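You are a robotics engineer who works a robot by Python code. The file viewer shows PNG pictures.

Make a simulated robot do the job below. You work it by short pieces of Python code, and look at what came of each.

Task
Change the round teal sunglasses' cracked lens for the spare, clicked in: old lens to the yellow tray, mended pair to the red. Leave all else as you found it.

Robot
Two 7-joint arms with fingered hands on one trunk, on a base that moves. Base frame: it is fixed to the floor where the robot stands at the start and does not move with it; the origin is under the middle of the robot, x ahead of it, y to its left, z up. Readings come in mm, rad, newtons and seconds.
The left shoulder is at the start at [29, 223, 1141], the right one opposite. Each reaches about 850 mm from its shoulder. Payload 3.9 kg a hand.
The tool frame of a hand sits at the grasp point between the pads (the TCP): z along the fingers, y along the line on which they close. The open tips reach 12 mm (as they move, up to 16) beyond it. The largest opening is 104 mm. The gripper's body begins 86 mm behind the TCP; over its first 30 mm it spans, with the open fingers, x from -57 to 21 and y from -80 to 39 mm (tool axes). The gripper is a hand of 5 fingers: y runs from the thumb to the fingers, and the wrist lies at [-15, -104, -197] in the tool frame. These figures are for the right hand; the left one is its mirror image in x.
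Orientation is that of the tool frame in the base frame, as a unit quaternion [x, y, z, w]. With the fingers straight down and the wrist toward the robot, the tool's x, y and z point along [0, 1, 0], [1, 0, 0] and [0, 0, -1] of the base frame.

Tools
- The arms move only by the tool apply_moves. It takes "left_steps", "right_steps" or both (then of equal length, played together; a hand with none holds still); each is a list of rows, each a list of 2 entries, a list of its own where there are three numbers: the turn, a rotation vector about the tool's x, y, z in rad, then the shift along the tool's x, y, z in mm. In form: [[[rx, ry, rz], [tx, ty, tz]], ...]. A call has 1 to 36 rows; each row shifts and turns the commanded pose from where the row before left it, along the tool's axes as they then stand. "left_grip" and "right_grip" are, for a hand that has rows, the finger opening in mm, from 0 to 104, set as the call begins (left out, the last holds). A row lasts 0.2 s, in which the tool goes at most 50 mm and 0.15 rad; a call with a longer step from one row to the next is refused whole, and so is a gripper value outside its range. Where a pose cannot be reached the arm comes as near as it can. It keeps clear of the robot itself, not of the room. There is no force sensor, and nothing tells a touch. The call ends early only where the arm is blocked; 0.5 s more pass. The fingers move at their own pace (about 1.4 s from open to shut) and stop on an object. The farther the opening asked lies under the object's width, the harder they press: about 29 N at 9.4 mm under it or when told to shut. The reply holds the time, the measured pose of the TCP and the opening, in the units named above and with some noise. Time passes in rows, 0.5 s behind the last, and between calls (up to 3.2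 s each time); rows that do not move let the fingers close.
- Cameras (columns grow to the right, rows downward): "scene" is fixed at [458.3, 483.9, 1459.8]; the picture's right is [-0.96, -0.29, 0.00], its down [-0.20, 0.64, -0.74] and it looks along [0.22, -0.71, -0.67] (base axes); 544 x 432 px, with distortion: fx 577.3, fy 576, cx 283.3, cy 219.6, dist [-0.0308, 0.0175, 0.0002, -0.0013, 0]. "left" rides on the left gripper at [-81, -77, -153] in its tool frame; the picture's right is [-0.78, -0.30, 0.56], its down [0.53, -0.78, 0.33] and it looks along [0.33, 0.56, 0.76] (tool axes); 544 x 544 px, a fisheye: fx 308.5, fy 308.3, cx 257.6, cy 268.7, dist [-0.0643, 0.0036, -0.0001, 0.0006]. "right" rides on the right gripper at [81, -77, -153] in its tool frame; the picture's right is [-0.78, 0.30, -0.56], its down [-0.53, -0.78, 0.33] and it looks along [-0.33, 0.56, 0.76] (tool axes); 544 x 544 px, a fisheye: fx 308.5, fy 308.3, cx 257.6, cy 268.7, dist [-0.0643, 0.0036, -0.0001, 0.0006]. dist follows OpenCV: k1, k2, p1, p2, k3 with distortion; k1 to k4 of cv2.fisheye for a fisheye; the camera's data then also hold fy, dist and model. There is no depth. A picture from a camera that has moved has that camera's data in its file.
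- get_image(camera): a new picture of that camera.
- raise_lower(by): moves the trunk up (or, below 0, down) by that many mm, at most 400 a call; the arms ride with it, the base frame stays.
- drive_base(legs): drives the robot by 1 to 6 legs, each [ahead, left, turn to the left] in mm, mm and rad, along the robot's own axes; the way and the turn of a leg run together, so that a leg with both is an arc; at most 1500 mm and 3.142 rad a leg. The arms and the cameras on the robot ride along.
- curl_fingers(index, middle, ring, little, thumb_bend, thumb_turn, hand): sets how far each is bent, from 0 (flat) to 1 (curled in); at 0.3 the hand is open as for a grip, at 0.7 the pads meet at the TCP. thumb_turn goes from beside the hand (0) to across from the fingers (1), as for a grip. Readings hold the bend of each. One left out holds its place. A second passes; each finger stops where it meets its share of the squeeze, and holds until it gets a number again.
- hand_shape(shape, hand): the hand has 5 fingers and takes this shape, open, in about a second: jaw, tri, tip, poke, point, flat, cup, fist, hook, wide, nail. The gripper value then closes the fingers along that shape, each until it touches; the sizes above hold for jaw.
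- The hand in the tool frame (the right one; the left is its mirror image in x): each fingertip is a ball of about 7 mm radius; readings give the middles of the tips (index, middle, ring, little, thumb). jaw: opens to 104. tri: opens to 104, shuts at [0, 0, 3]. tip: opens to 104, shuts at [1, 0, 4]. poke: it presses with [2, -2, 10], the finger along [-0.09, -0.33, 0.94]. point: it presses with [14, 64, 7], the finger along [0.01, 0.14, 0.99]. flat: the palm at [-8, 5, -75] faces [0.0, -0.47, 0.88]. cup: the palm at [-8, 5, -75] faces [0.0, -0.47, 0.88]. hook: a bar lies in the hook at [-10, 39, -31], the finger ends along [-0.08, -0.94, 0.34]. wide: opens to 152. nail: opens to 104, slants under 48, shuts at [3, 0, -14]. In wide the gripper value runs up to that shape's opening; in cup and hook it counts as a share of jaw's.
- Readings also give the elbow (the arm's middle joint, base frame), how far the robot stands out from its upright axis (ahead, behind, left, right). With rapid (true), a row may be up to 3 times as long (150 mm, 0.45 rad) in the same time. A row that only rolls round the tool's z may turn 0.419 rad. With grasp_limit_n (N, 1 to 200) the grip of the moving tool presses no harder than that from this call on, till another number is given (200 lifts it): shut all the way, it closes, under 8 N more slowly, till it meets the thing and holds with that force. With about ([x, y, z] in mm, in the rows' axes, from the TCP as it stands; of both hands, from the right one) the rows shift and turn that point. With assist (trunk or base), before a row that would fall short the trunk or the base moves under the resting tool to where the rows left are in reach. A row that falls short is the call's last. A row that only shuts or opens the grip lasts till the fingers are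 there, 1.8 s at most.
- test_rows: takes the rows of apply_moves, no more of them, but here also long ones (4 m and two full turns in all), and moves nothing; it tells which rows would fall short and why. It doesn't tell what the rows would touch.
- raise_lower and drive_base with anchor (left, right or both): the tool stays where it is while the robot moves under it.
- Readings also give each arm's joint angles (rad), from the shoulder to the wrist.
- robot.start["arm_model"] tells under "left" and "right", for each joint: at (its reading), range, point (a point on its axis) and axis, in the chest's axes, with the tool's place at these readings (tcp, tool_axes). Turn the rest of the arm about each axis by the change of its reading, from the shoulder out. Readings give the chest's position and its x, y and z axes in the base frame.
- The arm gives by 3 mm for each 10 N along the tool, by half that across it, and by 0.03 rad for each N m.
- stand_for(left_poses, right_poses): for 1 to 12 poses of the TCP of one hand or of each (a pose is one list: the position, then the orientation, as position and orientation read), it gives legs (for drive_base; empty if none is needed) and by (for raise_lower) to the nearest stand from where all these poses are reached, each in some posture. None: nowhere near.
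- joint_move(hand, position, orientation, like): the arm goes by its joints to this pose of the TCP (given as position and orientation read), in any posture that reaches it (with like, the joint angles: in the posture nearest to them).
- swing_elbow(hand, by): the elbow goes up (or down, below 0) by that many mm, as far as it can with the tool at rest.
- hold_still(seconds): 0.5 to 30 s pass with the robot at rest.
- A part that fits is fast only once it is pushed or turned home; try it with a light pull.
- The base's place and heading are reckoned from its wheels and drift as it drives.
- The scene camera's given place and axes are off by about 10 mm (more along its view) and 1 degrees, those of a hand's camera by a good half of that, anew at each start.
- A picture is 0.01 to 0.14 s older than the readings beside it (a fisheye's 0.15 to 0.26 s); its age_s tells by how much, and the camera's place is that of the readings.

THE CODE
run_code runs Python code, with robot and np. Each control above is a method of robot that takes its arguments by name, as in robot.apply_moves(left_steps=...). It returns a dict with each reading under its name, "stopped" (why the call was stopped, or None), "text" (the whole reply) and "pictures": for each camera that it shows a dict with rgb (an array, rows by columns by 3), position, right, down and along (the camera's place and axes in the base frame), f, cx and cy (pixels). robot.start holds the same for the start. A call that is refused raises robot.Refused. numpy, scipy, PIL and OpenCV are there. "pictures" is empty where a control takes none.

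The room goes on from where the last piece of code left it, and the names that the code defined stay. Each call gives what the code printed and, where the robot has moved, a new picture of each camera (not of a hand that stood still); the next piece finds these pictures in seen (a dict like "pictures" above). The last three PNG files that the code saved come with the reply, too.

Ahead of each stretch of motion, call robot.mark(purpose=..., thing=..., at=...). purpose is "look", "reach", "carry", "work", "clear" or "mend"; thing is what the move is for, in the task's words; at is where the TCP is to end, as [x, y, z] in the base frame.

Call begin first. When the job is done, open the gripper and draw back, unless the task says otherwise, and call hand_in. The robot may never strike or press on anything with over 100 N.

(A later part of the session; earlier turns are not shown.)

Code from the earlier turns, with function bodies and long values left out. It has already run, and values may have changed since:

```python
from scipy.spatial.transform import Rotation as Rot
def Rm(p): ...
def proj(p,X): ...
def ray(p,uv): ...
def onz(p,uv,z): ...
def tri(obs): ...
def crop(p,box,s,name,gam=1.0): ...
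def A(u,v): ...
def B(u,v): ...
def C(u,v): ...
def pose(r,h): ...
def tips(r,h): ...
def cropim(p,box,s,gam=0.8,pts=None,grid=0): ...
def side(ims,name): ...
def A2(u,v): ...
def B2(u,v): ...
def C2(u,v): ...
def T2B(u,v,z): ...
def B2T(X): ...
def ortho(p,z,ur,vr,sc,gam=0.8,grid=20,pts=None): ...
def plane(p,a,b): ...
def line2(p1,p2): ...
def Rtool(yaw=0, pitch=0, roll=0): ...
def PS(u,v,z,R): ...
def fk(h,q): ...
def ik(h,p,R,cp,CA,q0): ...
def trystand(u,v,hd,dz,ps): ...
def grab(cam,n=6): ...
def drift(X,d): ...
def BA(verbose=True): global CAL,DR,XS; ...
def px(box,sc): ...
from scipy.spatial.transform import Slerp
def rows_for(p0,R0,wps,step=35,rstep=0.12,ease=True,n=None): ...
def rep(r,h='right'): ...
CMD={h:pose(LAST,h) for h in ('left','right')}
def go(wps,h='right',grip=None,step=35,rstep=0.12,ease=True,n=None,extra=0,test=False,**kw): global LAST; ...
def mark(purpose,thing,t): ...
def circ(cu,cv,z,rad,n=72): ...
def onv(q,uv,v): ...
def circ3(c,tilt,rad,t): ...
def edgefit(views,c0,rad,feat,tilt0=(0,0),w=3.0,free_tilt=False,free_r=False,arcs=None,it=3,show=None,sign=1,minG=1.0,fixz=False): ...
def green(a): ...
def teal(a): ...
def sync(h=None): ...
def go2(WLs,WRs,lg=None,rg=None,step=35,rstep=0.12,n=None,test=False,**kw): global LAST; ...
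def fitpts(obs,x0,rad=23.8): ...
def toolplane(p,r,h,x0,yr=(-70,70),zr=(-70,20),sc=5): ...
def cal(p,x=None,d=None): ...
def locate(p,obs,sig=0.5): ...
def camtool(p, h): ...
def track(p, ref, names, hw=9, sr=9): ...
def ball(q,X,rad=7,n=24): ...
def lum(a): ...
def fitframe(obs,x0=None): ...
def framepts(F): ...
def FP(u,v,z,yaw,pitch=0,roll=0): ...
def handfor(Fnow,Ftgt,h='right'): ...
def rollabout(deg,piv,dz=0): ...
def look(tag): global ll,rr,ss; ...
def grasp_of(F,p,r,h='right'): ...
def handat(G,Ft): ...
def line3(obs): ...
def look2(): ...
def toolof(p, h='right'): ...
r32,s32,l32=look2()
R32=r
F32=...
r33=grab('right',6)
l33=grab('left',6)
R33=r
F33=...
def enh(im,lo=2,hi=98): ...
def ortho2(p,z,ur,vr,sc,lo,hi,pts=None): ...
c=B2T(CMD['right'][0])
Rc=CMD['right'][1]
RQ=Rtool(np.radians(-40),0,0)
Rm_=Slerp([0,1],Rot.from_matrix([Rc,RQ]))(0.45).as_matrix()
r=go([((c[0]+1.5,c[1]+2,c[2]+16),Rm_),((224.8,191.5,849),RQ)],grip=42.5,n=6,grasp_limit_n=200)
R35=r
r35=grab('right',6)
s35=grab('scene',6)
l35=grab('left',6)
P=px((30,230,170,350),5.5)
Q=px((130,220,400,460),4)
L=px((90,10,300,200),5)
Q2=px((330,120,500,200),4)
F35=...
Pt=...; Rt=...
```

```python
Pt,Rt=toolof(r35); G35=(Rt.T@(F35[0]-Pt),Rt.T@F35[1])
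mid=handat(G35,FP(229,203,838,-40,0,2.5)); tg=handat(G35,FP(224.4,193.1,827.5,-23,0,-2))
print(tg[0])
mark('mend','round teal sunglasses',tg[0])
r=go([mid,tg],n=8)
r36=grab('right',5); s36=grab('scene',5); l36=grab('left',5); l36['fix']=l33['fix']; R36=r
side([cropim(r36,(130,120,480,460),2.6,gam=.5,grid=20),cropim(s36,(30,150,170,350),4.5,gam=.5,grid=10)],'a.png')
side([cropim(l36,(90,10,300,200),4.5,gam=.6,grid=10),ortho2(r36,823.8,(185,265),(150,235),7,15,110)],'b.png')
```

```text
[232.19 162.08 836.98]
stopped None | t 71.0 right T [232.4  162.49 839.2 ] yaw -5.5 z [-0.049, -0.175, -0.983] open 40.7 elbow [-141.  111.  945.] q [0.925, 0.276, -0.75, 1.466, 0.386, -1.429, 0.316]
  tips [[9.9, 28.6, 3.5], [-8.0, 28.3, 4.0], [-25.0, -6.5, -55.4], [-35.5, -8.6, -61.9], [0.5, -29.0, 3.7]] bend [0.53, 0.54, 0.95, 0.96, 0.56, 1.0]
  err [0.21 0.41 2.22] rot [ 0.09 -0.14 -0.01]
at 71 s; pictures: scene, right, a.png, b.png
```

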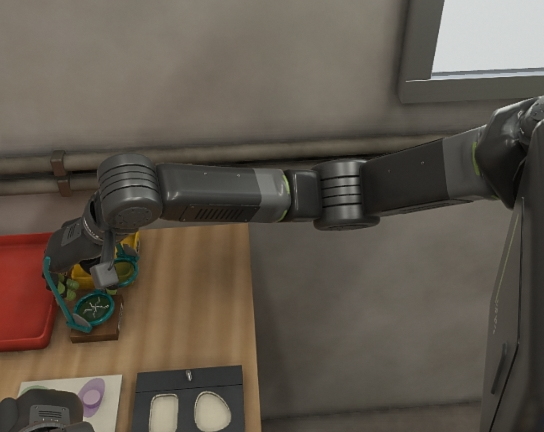

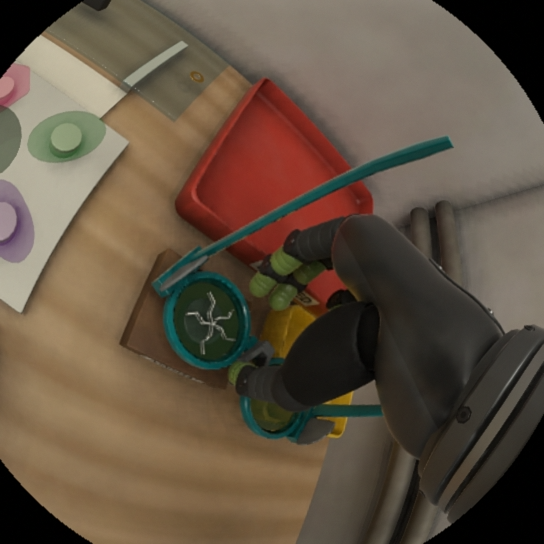

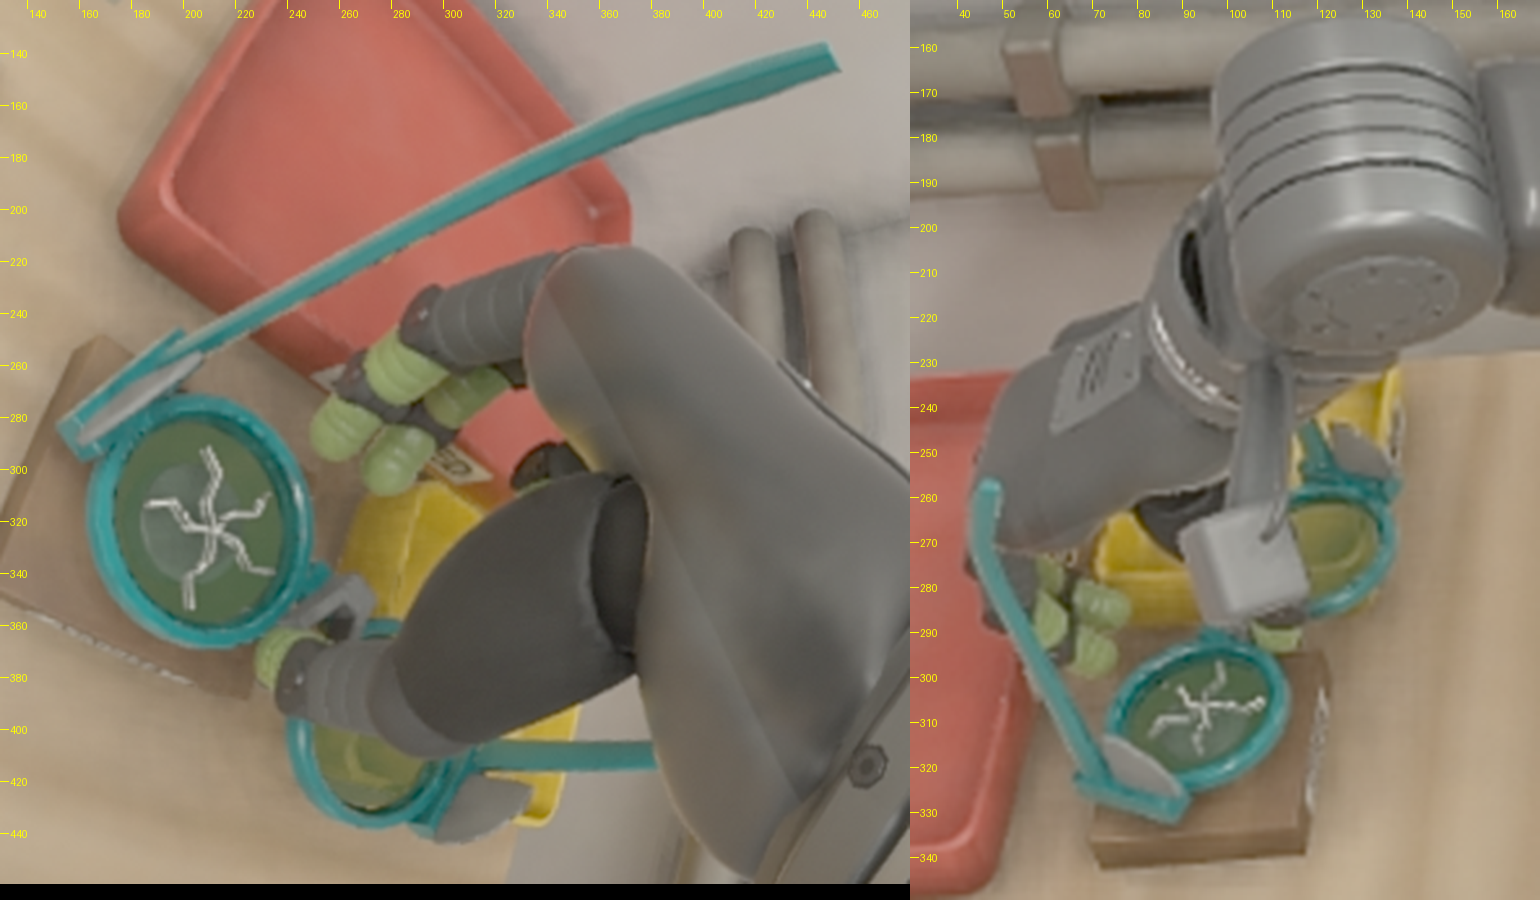

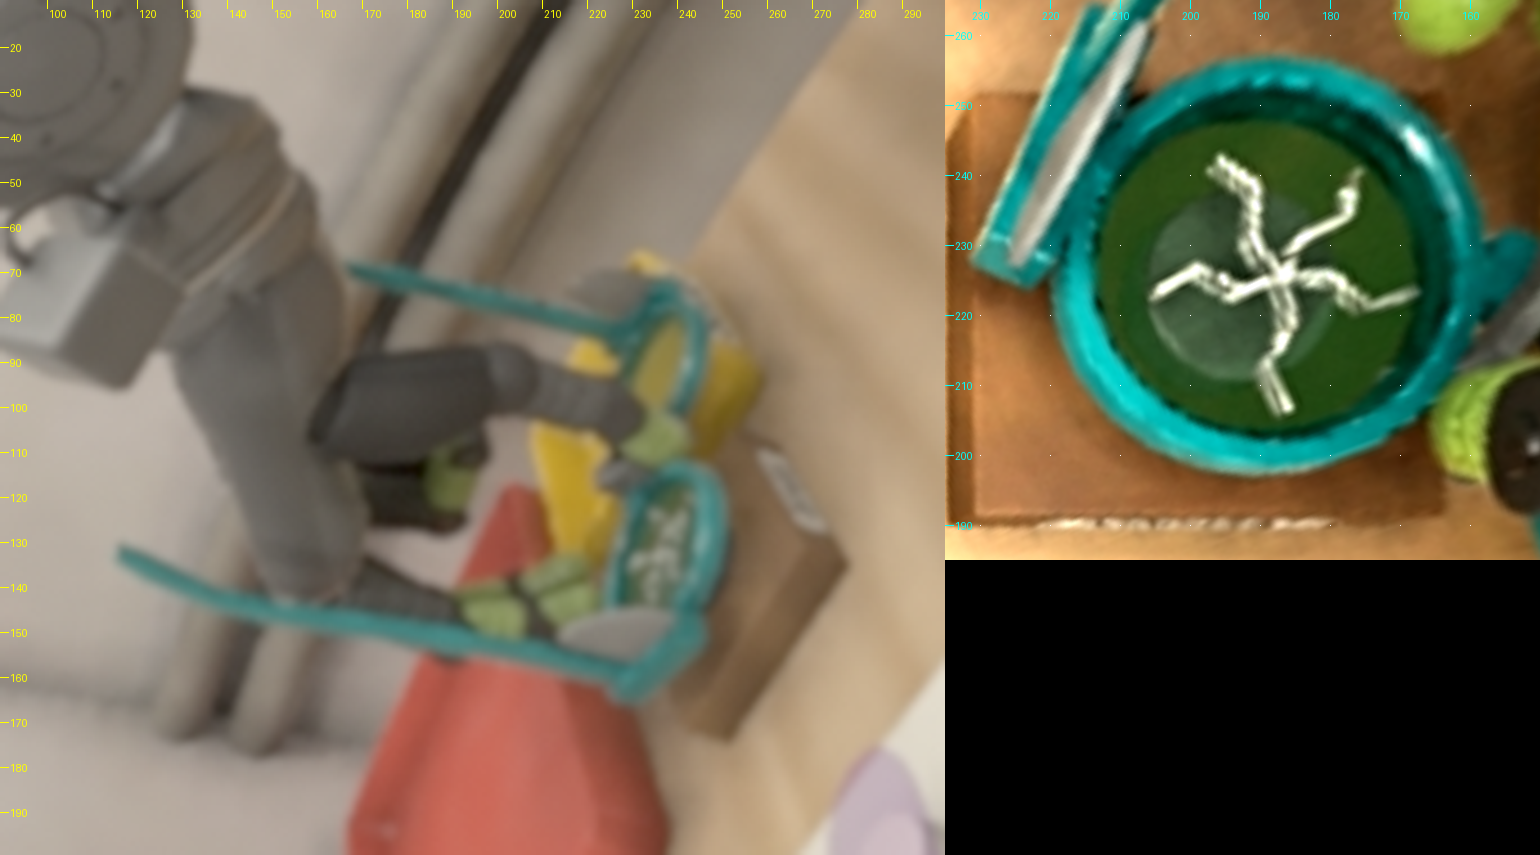

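```python
P=px((30,150,170,350),4.5); Q=px((130,120,480,460),2.6); L=px((90,10,300,200),4.5)
F36=fitframe([(s36,'tipL',P(989-910,487)),(r36,'tipL',Q(834,56)),(r36,'crack',Q(213,530)),(r36,'nose',Q(357,591)),(s36,'crack',P(1204-910,706)),(l36,'tipL',L(120,550))],np.r_[224,193,828,0,0,-.3])
Pt,Rt=toolof(r36)
for nm,t in zip(['index','middle','thumb'],np.array(R36['right_fingertips'])[[0,1,4]]):
    X=Pt+Rt@t; print(nm,B2T(X),'in frame',F36[1].T@(X-F36[0]))
side([cropim(r36,(130,220,400,460),3,gam=.5,pts=proj(cal(r36),framepts(F36))),cropim(s36,(30,230,170,350),4,gam=.5,pts=proj(cal(s36),framepts(F36))),cropim(l36,(190,50,290,200),4.5,gam=.6,pts=proj(cal(l36),np.r_[framepts(F36),circ(224.4,193.1,823.8,14,24)]))],'a.png')
```

```text
frame at [223.96 193.51 827.34] yaw,pitch(fwd),roll(left up) [-22.56   3.28  -2.71] res [ 0.5 -1.  -0.3 -0.   0.1 -0.   0.   0.   0.2  0.3 -0.6 -0. ]
index [261.16 169.51 832.28] in frame [43.21 -8.23  7.04]
middle [259.26 151.9  834.96] in frame [ 48.04 -25.34   9.19]
thumb [203.01 165.76 835.52] in frame [ -9.15 -33.98   6.07]
at 71 s; pictures: a.png
```

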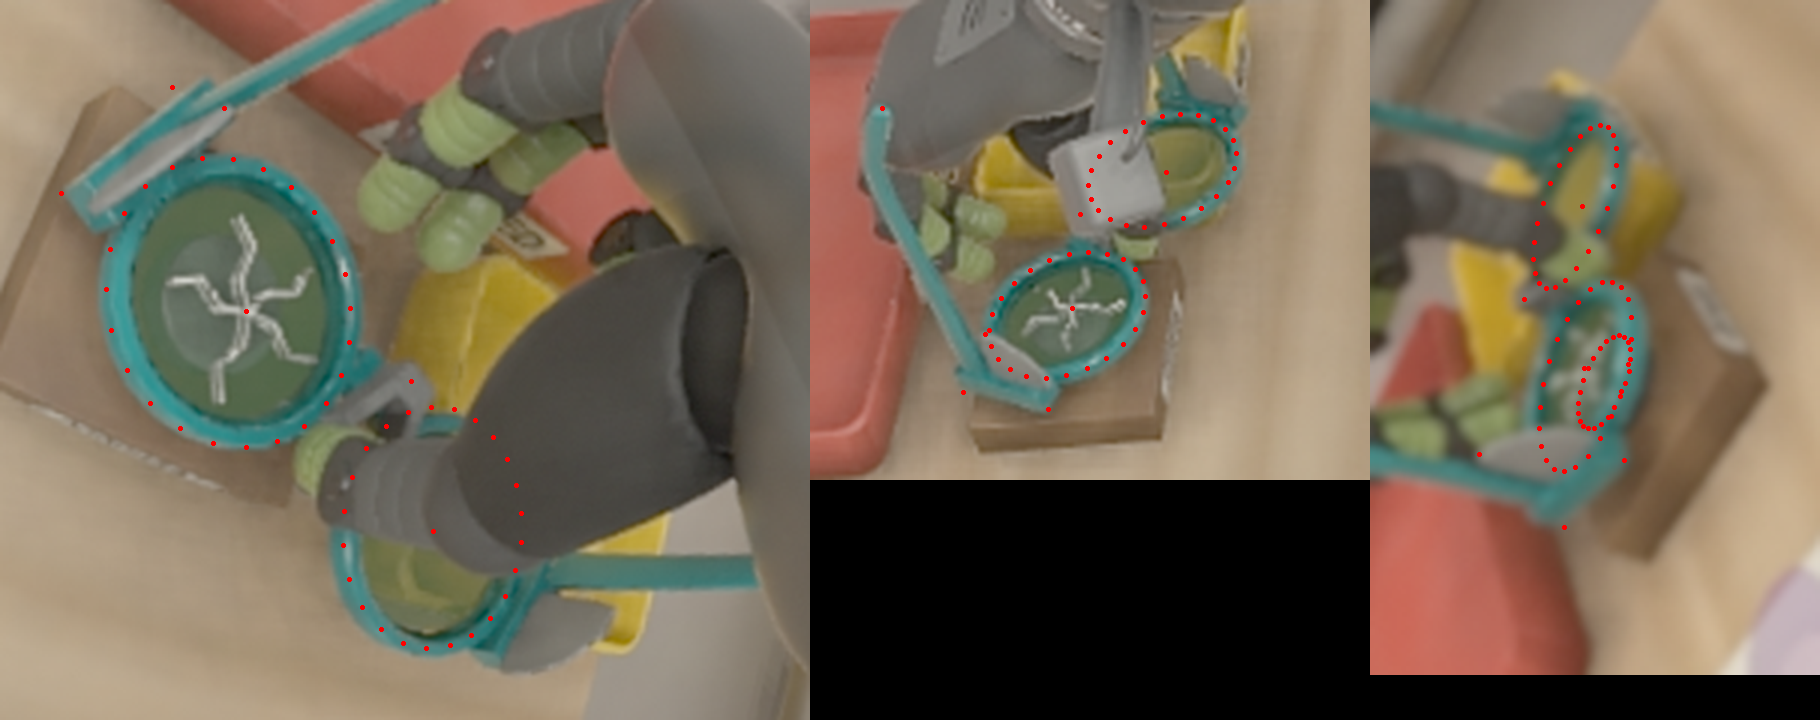

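```python
c=B2T(CMD['right'][0]); Rc=CMD['right'][1]
fx=np.array([np.cos(np.radians(-22.5)),np.sin(np.radians(-22.5)),0]); fy=np.array([-fx[1],fx[0],0]); ez=np.array([0,0,1.])
w1=c+0.8*fx-3*ez; w2=c-4.2*fx-8.3*ez
mark('mend','round teal sunglasses',w2)
r=go([(w1,Rc),(w2,Rc)],n=5,ease=False)
r37=grab('right',5); s37=grab('scene',5); l37=grab('left',5); l37['fix']=l33['fix']; R37=r
side([cropim(r37,(130,120,480,460),2.6,gam=.5,grid=20),cropim(s37,(30,150,170,350),4.5,gam=.5,grid=10)],'a.png')
side([cropim(l37,(90,10,300,200),4.5,gam=.6,grid=10),ortho2(r37,823.8,(185,265),(140,235),7,15,110)],'b.png')
```

```text
stopped None | t 72.7 right T [229.   163.94 829.4 ] yaw -5.7 z [-0.052, -0.177, -0.983] open 43.3 elbow [-146.  113.  939.] q [0.904, 0.281, -0.754, 1.475, 0.375, -1.419, 0.323]
  tips [[9.9, 28.6, 3.5], [-8.0, 28.3, 4.0], [-25.0, -6.5, -55.4], [-35.5, -8.6, -61.9], [0.3, -30.0, 2.9]] bend [0.53, 0.54, 0.95, 0.96, 0.53, 1.0]
  err [0.69 0.26 0.72] rot [-0.09 -0.02 -0.19]
at 73 s; pictures: scene, right, a.png, b.png
```

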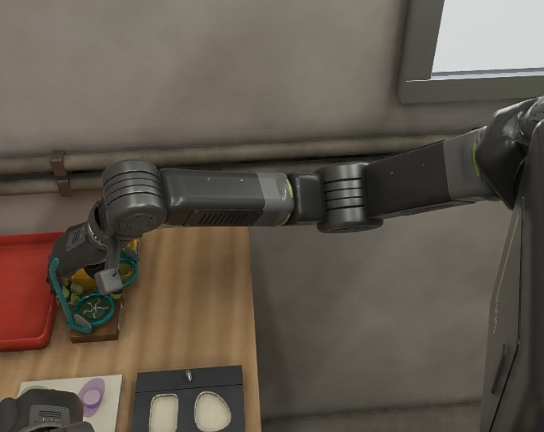

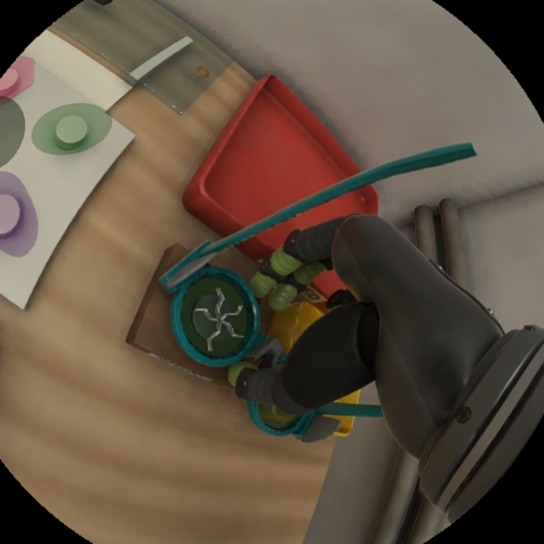

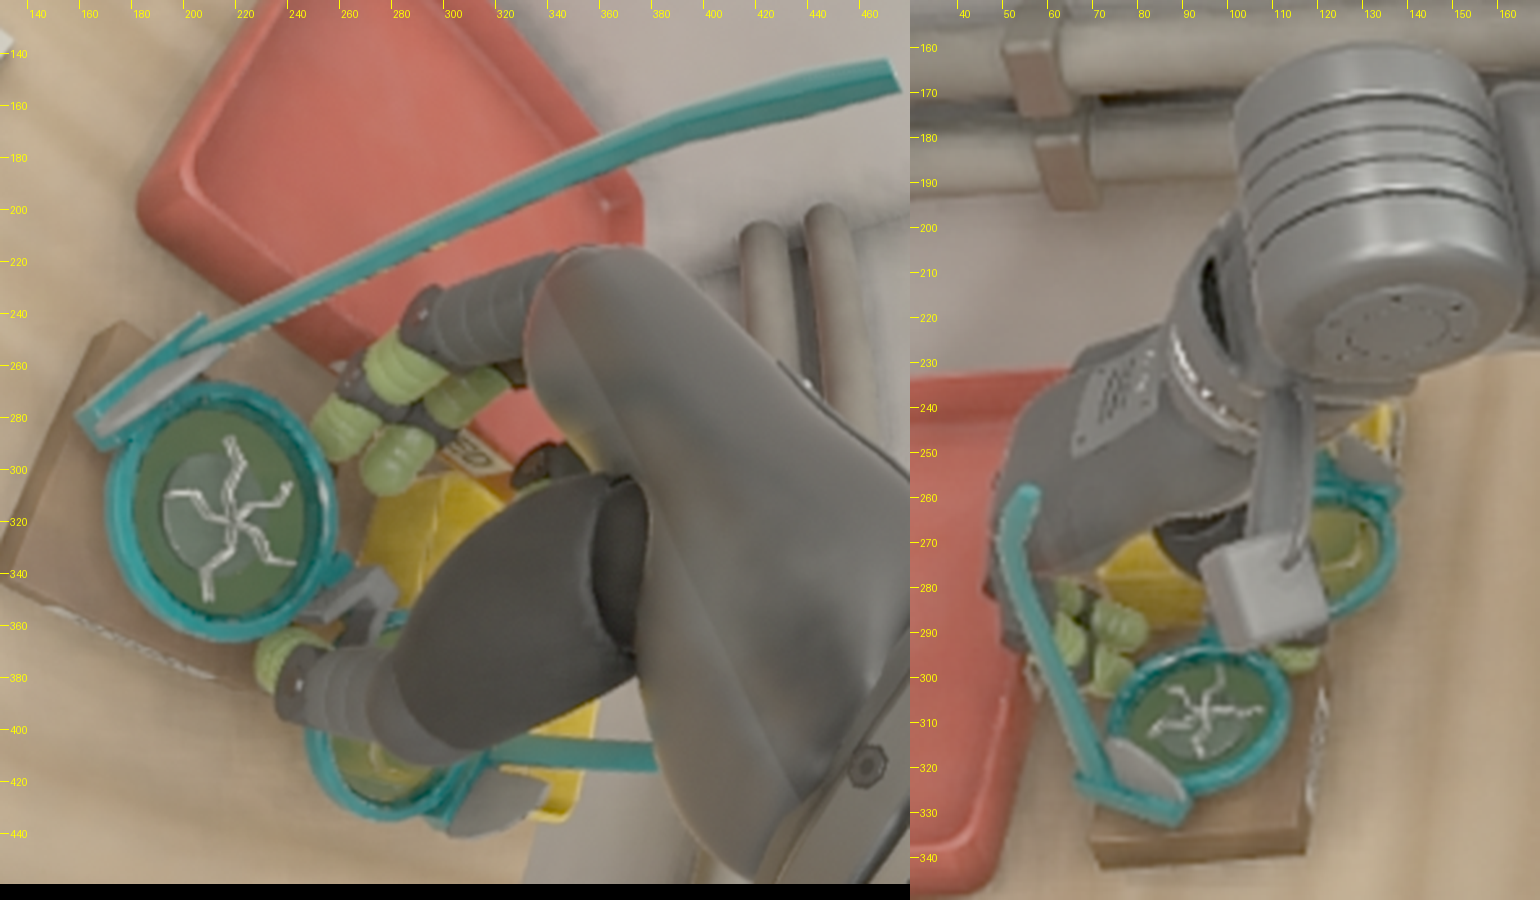

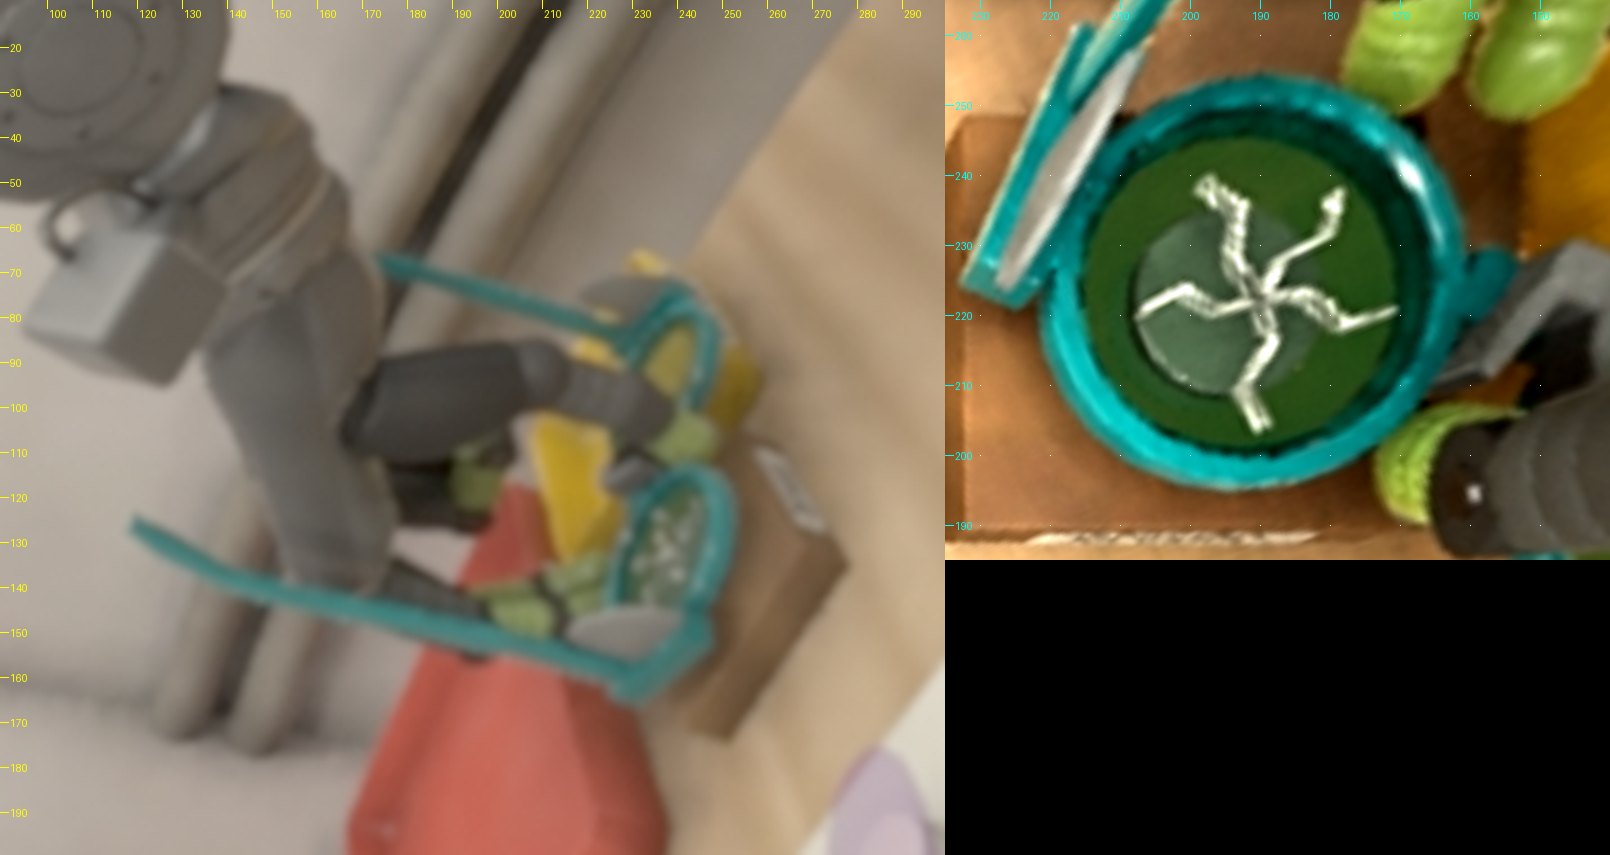

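```python
c=B2T(CMD['right'][0]); Rc=CMD['right'][1]
RQ=Rtool(np.radians(-26),0,np.radians(-2))
Rm_=Slerp([0,1],Rot.from_matrix([Rc,RQ]))(0.3).as_matrix()
mark('reach','round teal sunglasses',(224.6,192.6,848))
r=go([(c+1.2*fy-1*fx+3*ez,Rc),(c+2*fy-2*fx+21*ez,Rm_)],grip=52,n=4)
r=go([((225.5,186,851),RQ),((224.6,192.6,846.5),RQ)],grip=42.5,n=5)
r38=grab('right',8); s38=grab('scene',6); l38=grab('left',6); l38['fix']=l33['fix']; R38=r
side([cropim(r38,(130,120,480,460),2.6,gam=.5,grid=20),cropim(s38,(30,150,170,350),4.5,gam=.5,grid=10)],'a.png')
side([cropim(l38,(90,10,300,200),4.5,gam=.6,grid=10),ortho2(r38,823.8,(185,265),(140,235),7,15,110)],'b.png')
```

```text
stopped None | t 73.9 right T [227.23 166.66 850.6 ] yaw -11.5 z [-0.048, -0.131, -0.99] open 50.8 elbow [-141.  117.  943.] q [0.918, 0.26, -0.723, 1.503, 0.346, -1.494, 0.422]
  tips [[8.7, 32.8, 4.2], [-8.1, 33.3, 3.7], [-25.0, -6.5, -55.4], [-35.5, -8.6, -61.9], [-0.2, -34.0, 3.3]] bend [0.5, 0.5, 0.95, 0.96, 0.51, 1.0]
  err [0.   0.36 0.92] rot [-0.04  0.12  0.11]
stopped None | t 75.2 right T [223.79 193.16 848.5 ] yaw -26.0 z [-0.013, -0.035, -0.999] open 41.7 elbow [-138.  143.  926.] q [0.86, 0.19, -0.7, 1.553, 0.192, -1.581, 0.7]
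  tips [[8.8, 27.8, 5.0], [-8.3, 27.4, 3.9], [-25.0, -6.5, -55.4], [-35.5, -8.6, -61.9], [-0.2, -29.0, 3.0]] bend [0.53, 0.54, 0.95, 0.96, 0.54, 1.0]
  err [-0.81  0.56  2.  ] rot [-0.11 -0.21  0.05]
at 75 s; pictures: scene, right, a.png, b.png
```

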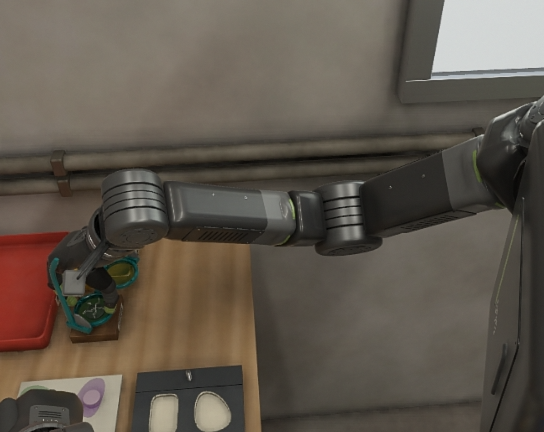

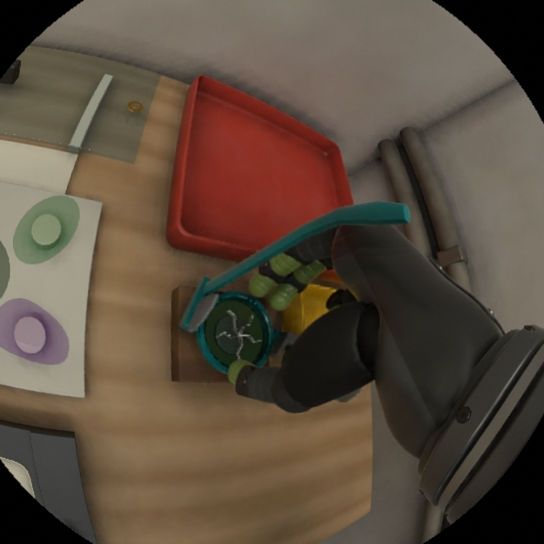

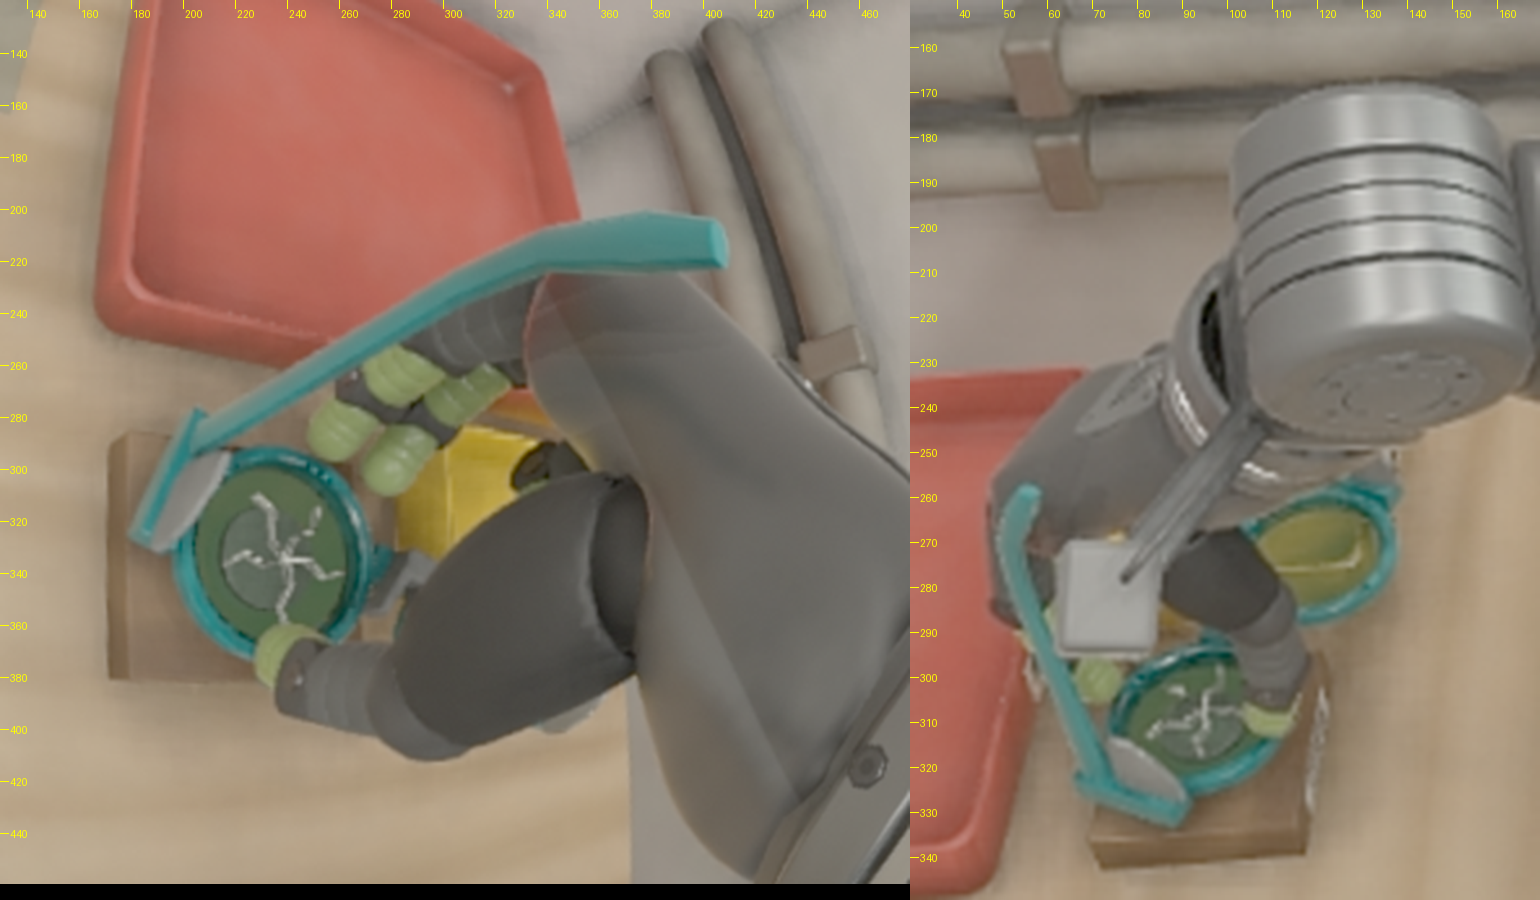

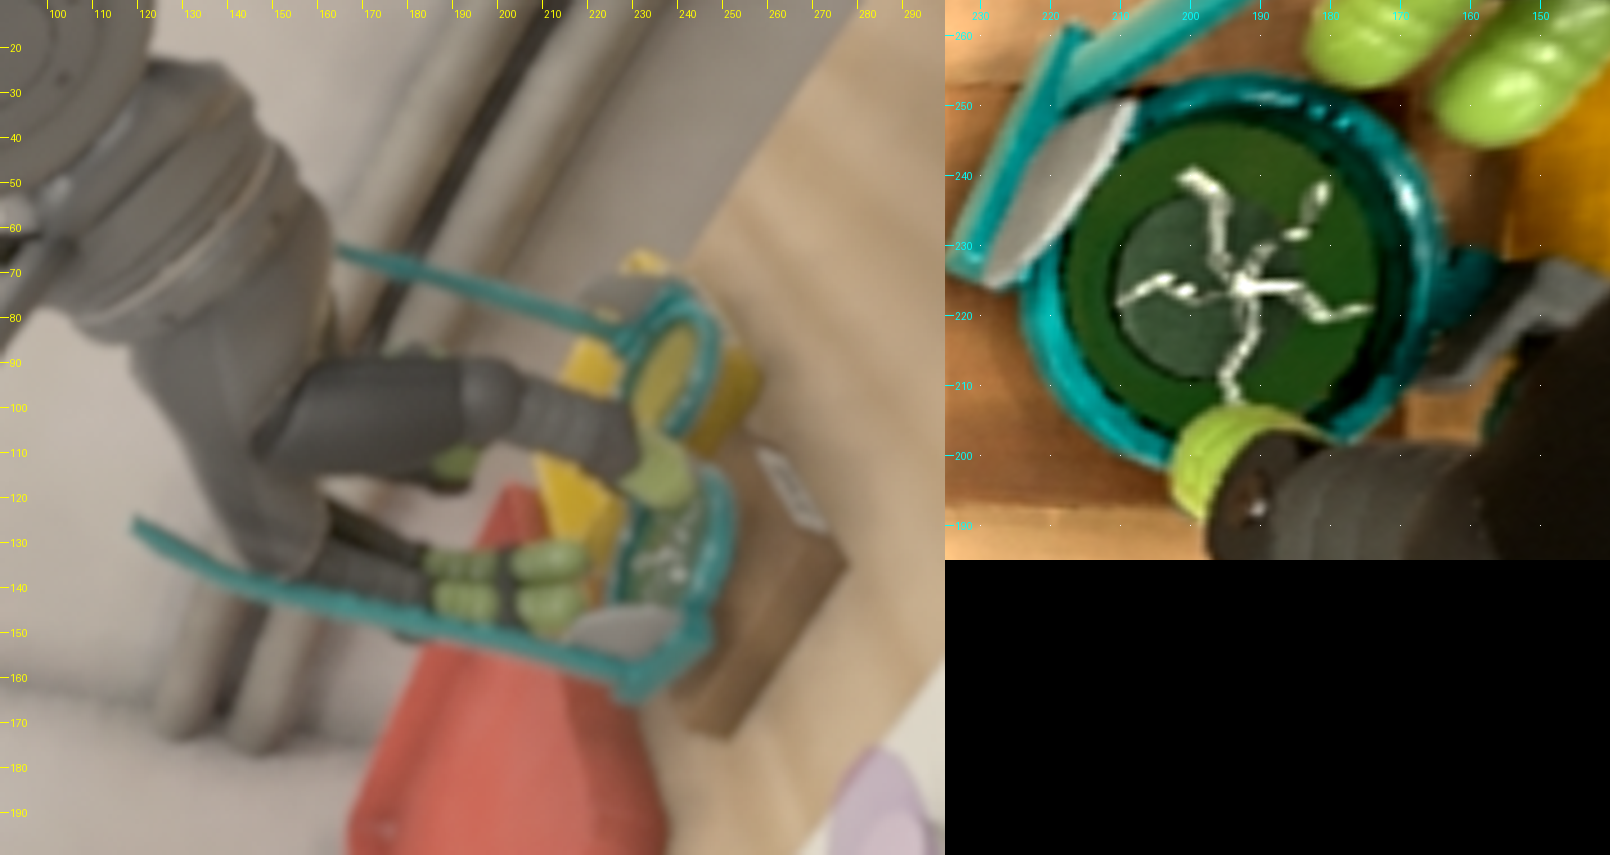

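```python
Pt,Rt=toolof(r38); print('tool',B2T(Pt))
for z in [826,828,830]:
    x=edgefit([r38],np.r_[225,196,z],28.5,teal,fixz=True,free_r=True,arcs=[[(-100,30),(95,150)]]); print('  in tool',Rt.T@(T2B(*x[:3])-Pt))
x=edgefit([s38],np.r_[225,193,828],28.5,teal,fixz=True,arcs=[[(-60,-10),(90,170)]])
TP=[Pt+Rt@t for t in np.array(R38['right_fingertips'])[[0,1,4]]]
def balls(p,TP): q=cal(p); return np.concatenate([proj(q,ball(q,X)) for X in TP])
side([cropim(r38,(180,260,310,400),5,gam=.5,pts=balls(r38,TP)),cropim(s38,(55,280,125,340),9,gam=.5,pts=np.r_[balls(s38,TP),proj(cal(s38),circ(224.4,193.1,823.8,14,24))]),cropim(l38,(200,95,265,170),7,gam=.6,pts=balls(l38,TP))],'a.png')
def postfit(p):
    return edgefit([p],np.r_[224.4,195,823.8],14,lambda a:a[...,2],fixz=True,w=4,minG=.3,arcs=[[(0,180)]])
postfit(r38)
```

```text
tool [224.22 192.88 847.21]
circle [223.8  193.82 826.  ] tilt [-0. -0.] r 29.41 n [35] med 0.4
  in tool [ 1.39 -0.91 21.17]
circle [223.46 195.21 828.  ] tilt [-0. -0.] r 29.04 n [34] med 0.36
  in tool [ 2.42 -1.8  19.13]
circle [223.12 196.53 830.  ] tilt [-0. -0.] r 28.68 n [33] med 0.32
  in tool [ 3.39 -2.68 17.09]
circle [223.67 195.01 828.  ] tilt [-0. -0.] r 28.5 n [25] med 0.11
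circle [224.18 196.4  823.8 ] tilt [-0. -0.] r 14.0 n [33] med 0.27
at 75 s; pictures: a.png
```

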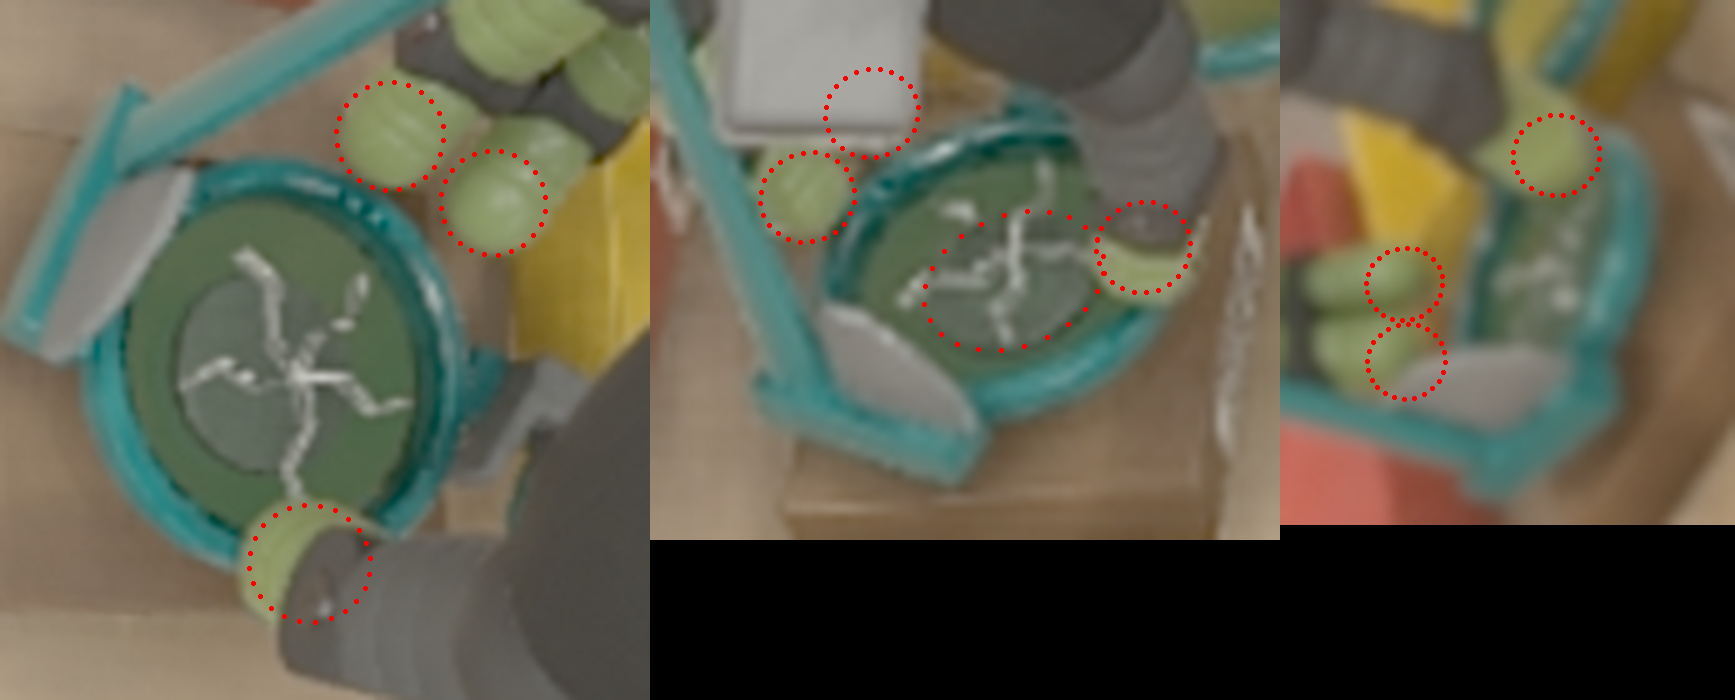

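```python
mark('work','round teal sunglasses',(223.8,194.7,841))
r=go([((224.0,194.4,843),RQ),((224.0,194.4,837.0),RQ)],n=4)
def look3():
    rr=grab('right',6); ss=grab('scene',5); ll=grab('left',5); ll['fix']=l33['fix']
    side([cropim(rr,(170,250,320,410),4.5,gam=.5,grid=10),cropim(ss,(45,250,145,350),6,gam=.5,grid=10),cropim(ll,(195,60,285,180),5.5,gam=.6,grid=10)],'a.png'); return rr,ss,ll
V39=look3(); R39=r
```

```text
stopped None | t 76.3 right T [223.99 195.9  840.9 ] yaw -25.9 z [-0.007, -0.039, -0.999] open 42.2 elbow [-141.  145.  922.] q [0.852, 0.187, -0.705, 1.543, 0.182, -1.56, 0.703]
  tips [[8.8, 27.8, 5.0], [-9.0, 28.7, 2.7], [-25.0, -6.5, -55.4], [-35.5, -8.6, -61.9], [-0.3, -30.8, 3.0]] bend [0.53, 0.54, 0.95, 0.96, 0.54, 1.0]
  err [-0.01  1.5   3.9 ] rot [-0.2  -0.61  0.06]
at 76 s; pictures: scene, right, a.png
```

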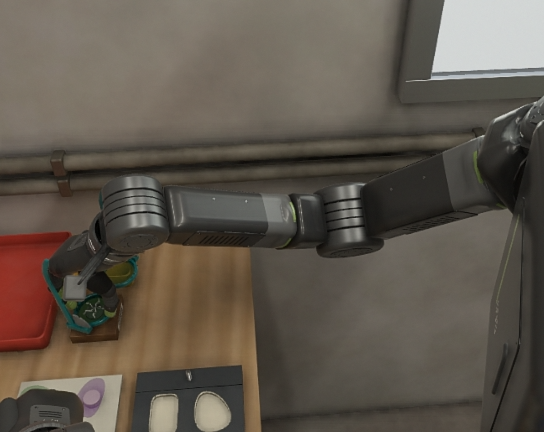

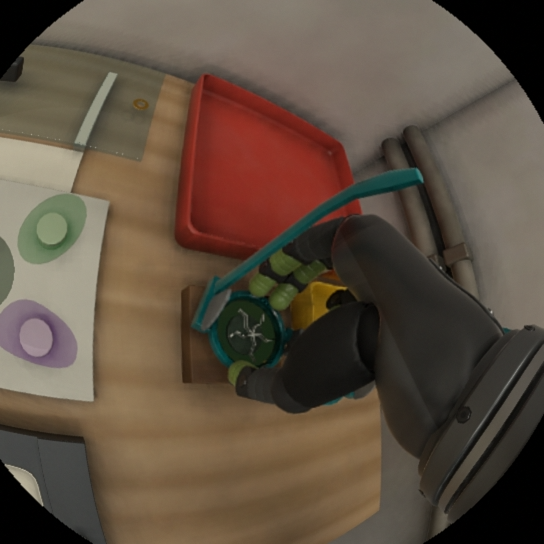

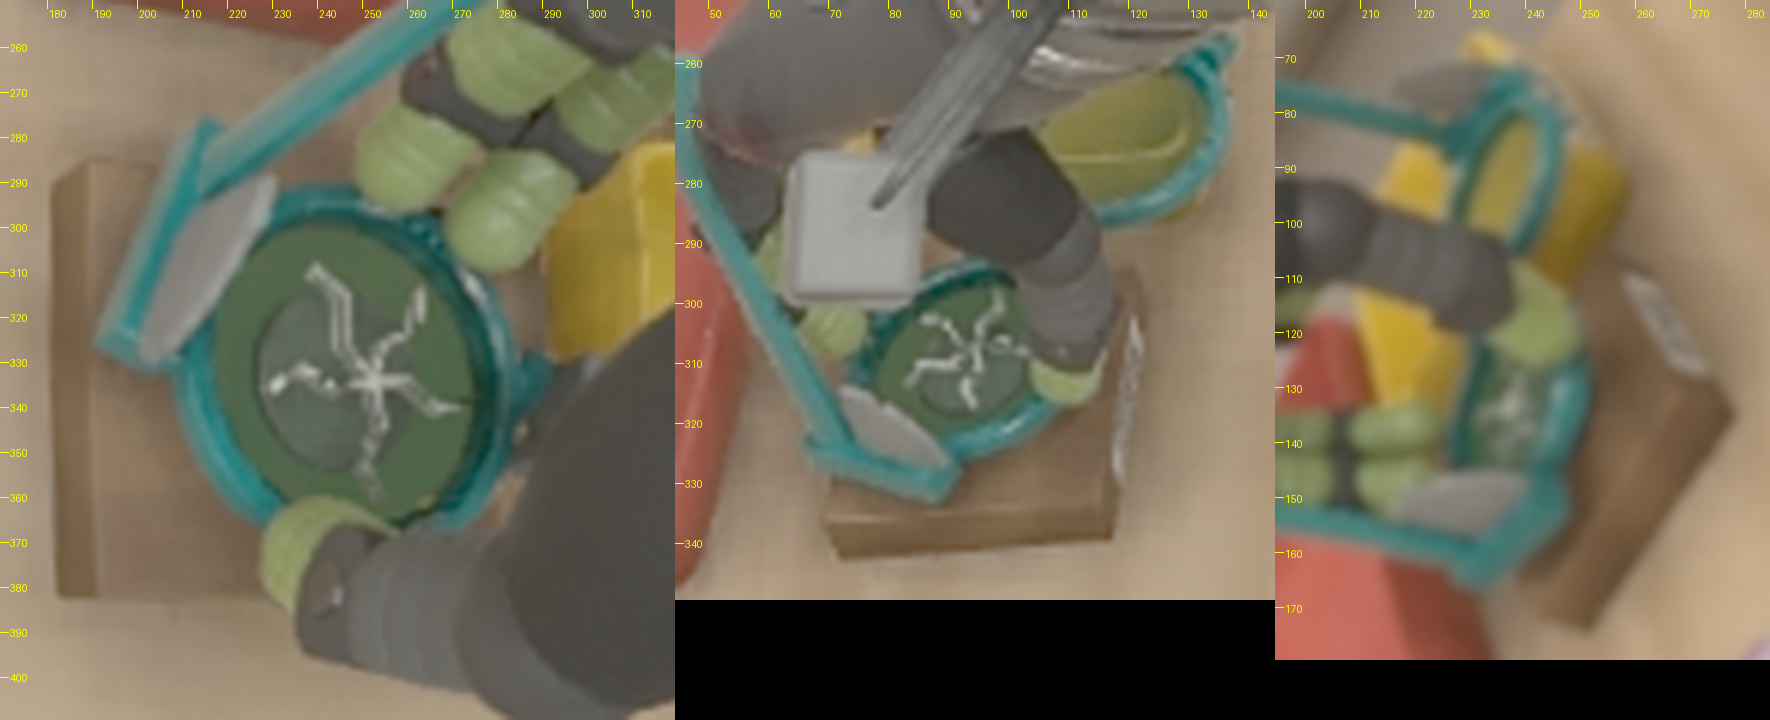

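```python
r39,s39,l39=V39
side([cropim(r39,(360,150,440,210),6,gam=.5,grid=10),cropim(s39,(25,240,75,290),7,gam=.5,grid=10),cropim(l39,(100,110,150,150),8,gam=.6,grid=10)],'a.png')
def tipsin(F,p,R_):
    Pt,Rt=toolof(p); print('tool',B2T(Pt))
    for nm,t in zip(['index','middle','thumb'],np.array(R_['right_fingertips'])[[0,1,4]]):
        X=Pt+Rt@t; d=F[1].T@(X-F[0]); print(nm,B2T(X),'in frame',d,'r',round(np.hypot(*d[:2]),1))
Q=px((170,250,320,410),4.5); P=px((45,250,145,350),6)
F39=fitframe([(r39,'tipL',np.array([418.5,177.5])),(r39,'crack',Q(373,382)),(s39,'crack',P(978-675,347)),(s39,'tipL',np.array([45.5,260]))],np.r_[224,193,826,0,0,-.3])
tipsin(F39,r39,R39)
side([cropim(r39,(170,250,320,410),4.5,gam=.5,pts=proj(cal(r39),framepts(F39))),cropim(s39,(35,250,145,350),6,gam=.5,pts=proj(cal(s39),framepts(F39)))],'b.png')
```

```text
frame at [225.36 190.67 822.65] yaw,pitch(fwd),roll(left up) [-33.57  -0.02  -3.36] res [-0.2 -0.2 -0.  -0.2  0.5  0.   2.2 -0.8]
tool [224.67 194.24 841.18]
index [253.49 189.82 836.17] in frame [23.92 14.03 14.37] r 27.7
middle [246.53 173.51 839.09] in frame [27.14 -3.55 16.26] r 27.4
thumb [196.83 207.33 837.87] in frame [-32.98  -2.79  15.1 ] r 33.1
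at 76 s; pictures: a.png, b.png
```

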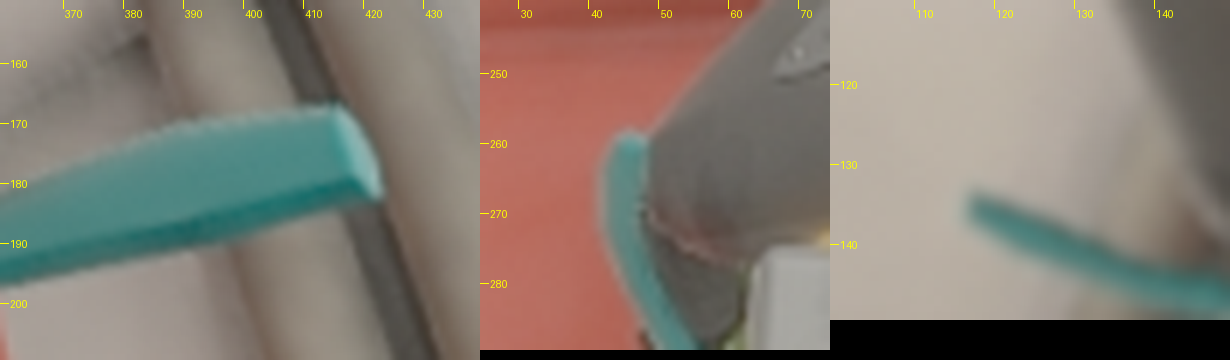

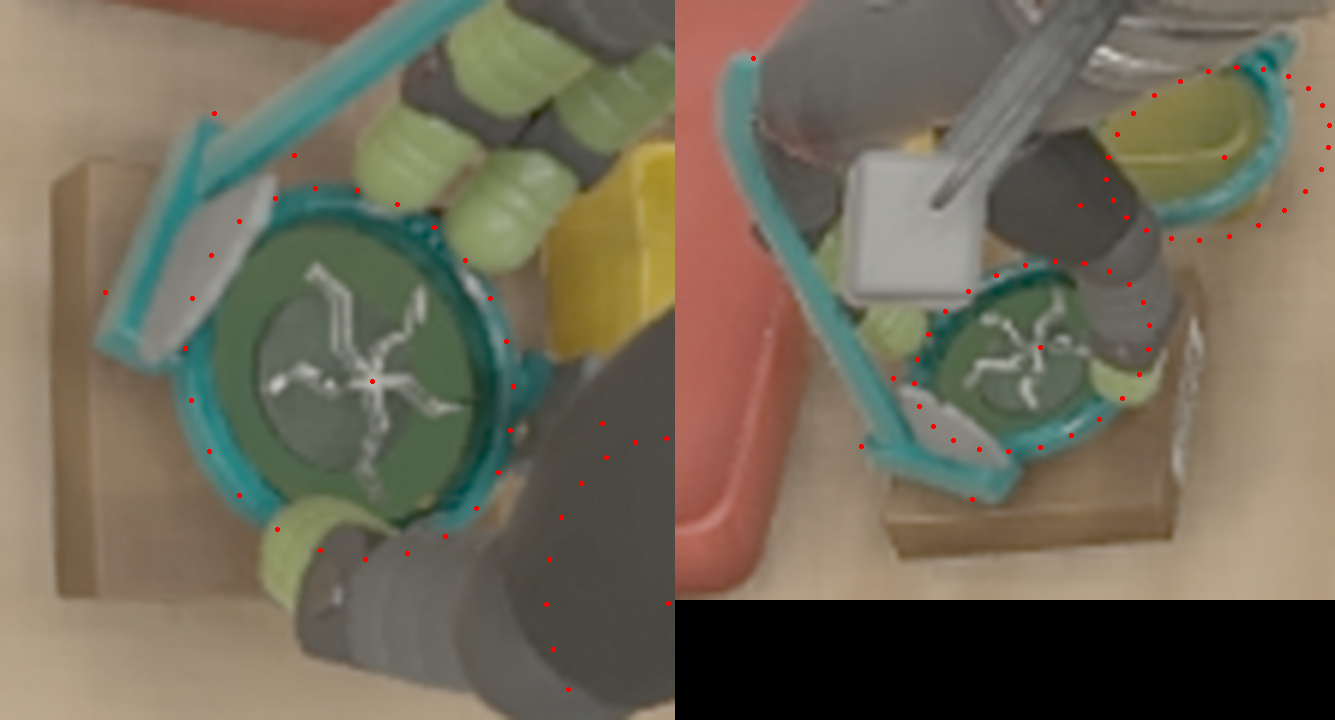

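```python
L=px((195,60,285,180),5.5)
F39=fitframe([(r39,'tipL',np.array([419,174.5])),(r39,'crack',Q(373,382)),(s39,'crack',P(978-675,347)),(s39,'tipL',np.array([45.8,259.7])),(l39,'tipL',np.array([117.3,134.9])),(l39,'crack',L(1512-1275,415)),(l39,'lensR',L(1510-1275,178)),(s39,'lensR',P(1150-675,143))],np.r_[224,193,826,0,0,-.3])
tipsin(F39,r39,R39)
side([cropim(r39,(170,250,320,410),4.5,gam=.5,pts=proj(cal(r39),framepts(F39))),cropim(s39,(35,250,145,350),6,gam=.5,pts=proj(cal(s39),framepts(F39))),cropim(l39,(195,60,285,180),5,gam=.6,pts=proj(cal(l39),framepts(F39)))],'b.png')
Q8=px((130,120,480,460),2.6); P8=px((30,150,170,350),4.5); L8=px((90,10,300,200),4.5)
F38=fitframe([(r38,'tipL',Q8(720,243)),(r38,'crack',Q8(287,560)),(s38,'crack',P8(1204-910,713)),(s38,'tipL',P8(1029-910,492)),(l38,'tipL',L8(135,523)),(s38,'lensR',P8(1320-910,557))],np.r_[224,193,826,0,0,-.3])
tipsin(F38,r38,R38)
```

```text
frame at [224.9  192.15 824.85] yaw,pitch(fwd),roll(left up) [-27.74   0.91  -4.07] res [ 0.2 -1.2  0.2 -0.5  0.1 -0.2  1.9  0.6  2.4 -3.1  2.3 -4.5  3.3 -0.2 -1.8  0.2]
tool [224.67 194.24 841.18]
index [253.49 189.82 836.17] in frame [26.21 10.38 12.51] r 28.2
middle [246.53 173.51 839.09] in frame [27.59 -7.46 14.19] r 28.6
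thumb [196.83 207.33 837.87] in frame [-32.11  -0.52  12.51] r 32.1
frame at [224.73 194.62 823.26] yaw,pitch(fwd),roll(left up) [-24.57  -2.11  -2.17] res [ 0.3 -0.5  1.5  0.   0.4  1.2  0.9  2.5  1.9 -0.3 -0.3  2.5]
tool [224.22 192.88 847.21]
index [253.01 188.45 842.07] in frame [28.96  5.47 17.98] r 29.5
middle [245.18 173.3  843.75] in frame [ 28.2  -11.62  19.04] r 30.5
thumb [198.03 205.3  844.06] in frame [-27.94  -2.21  21.78] r 28.0
at 76 s; pictures: b.png
```

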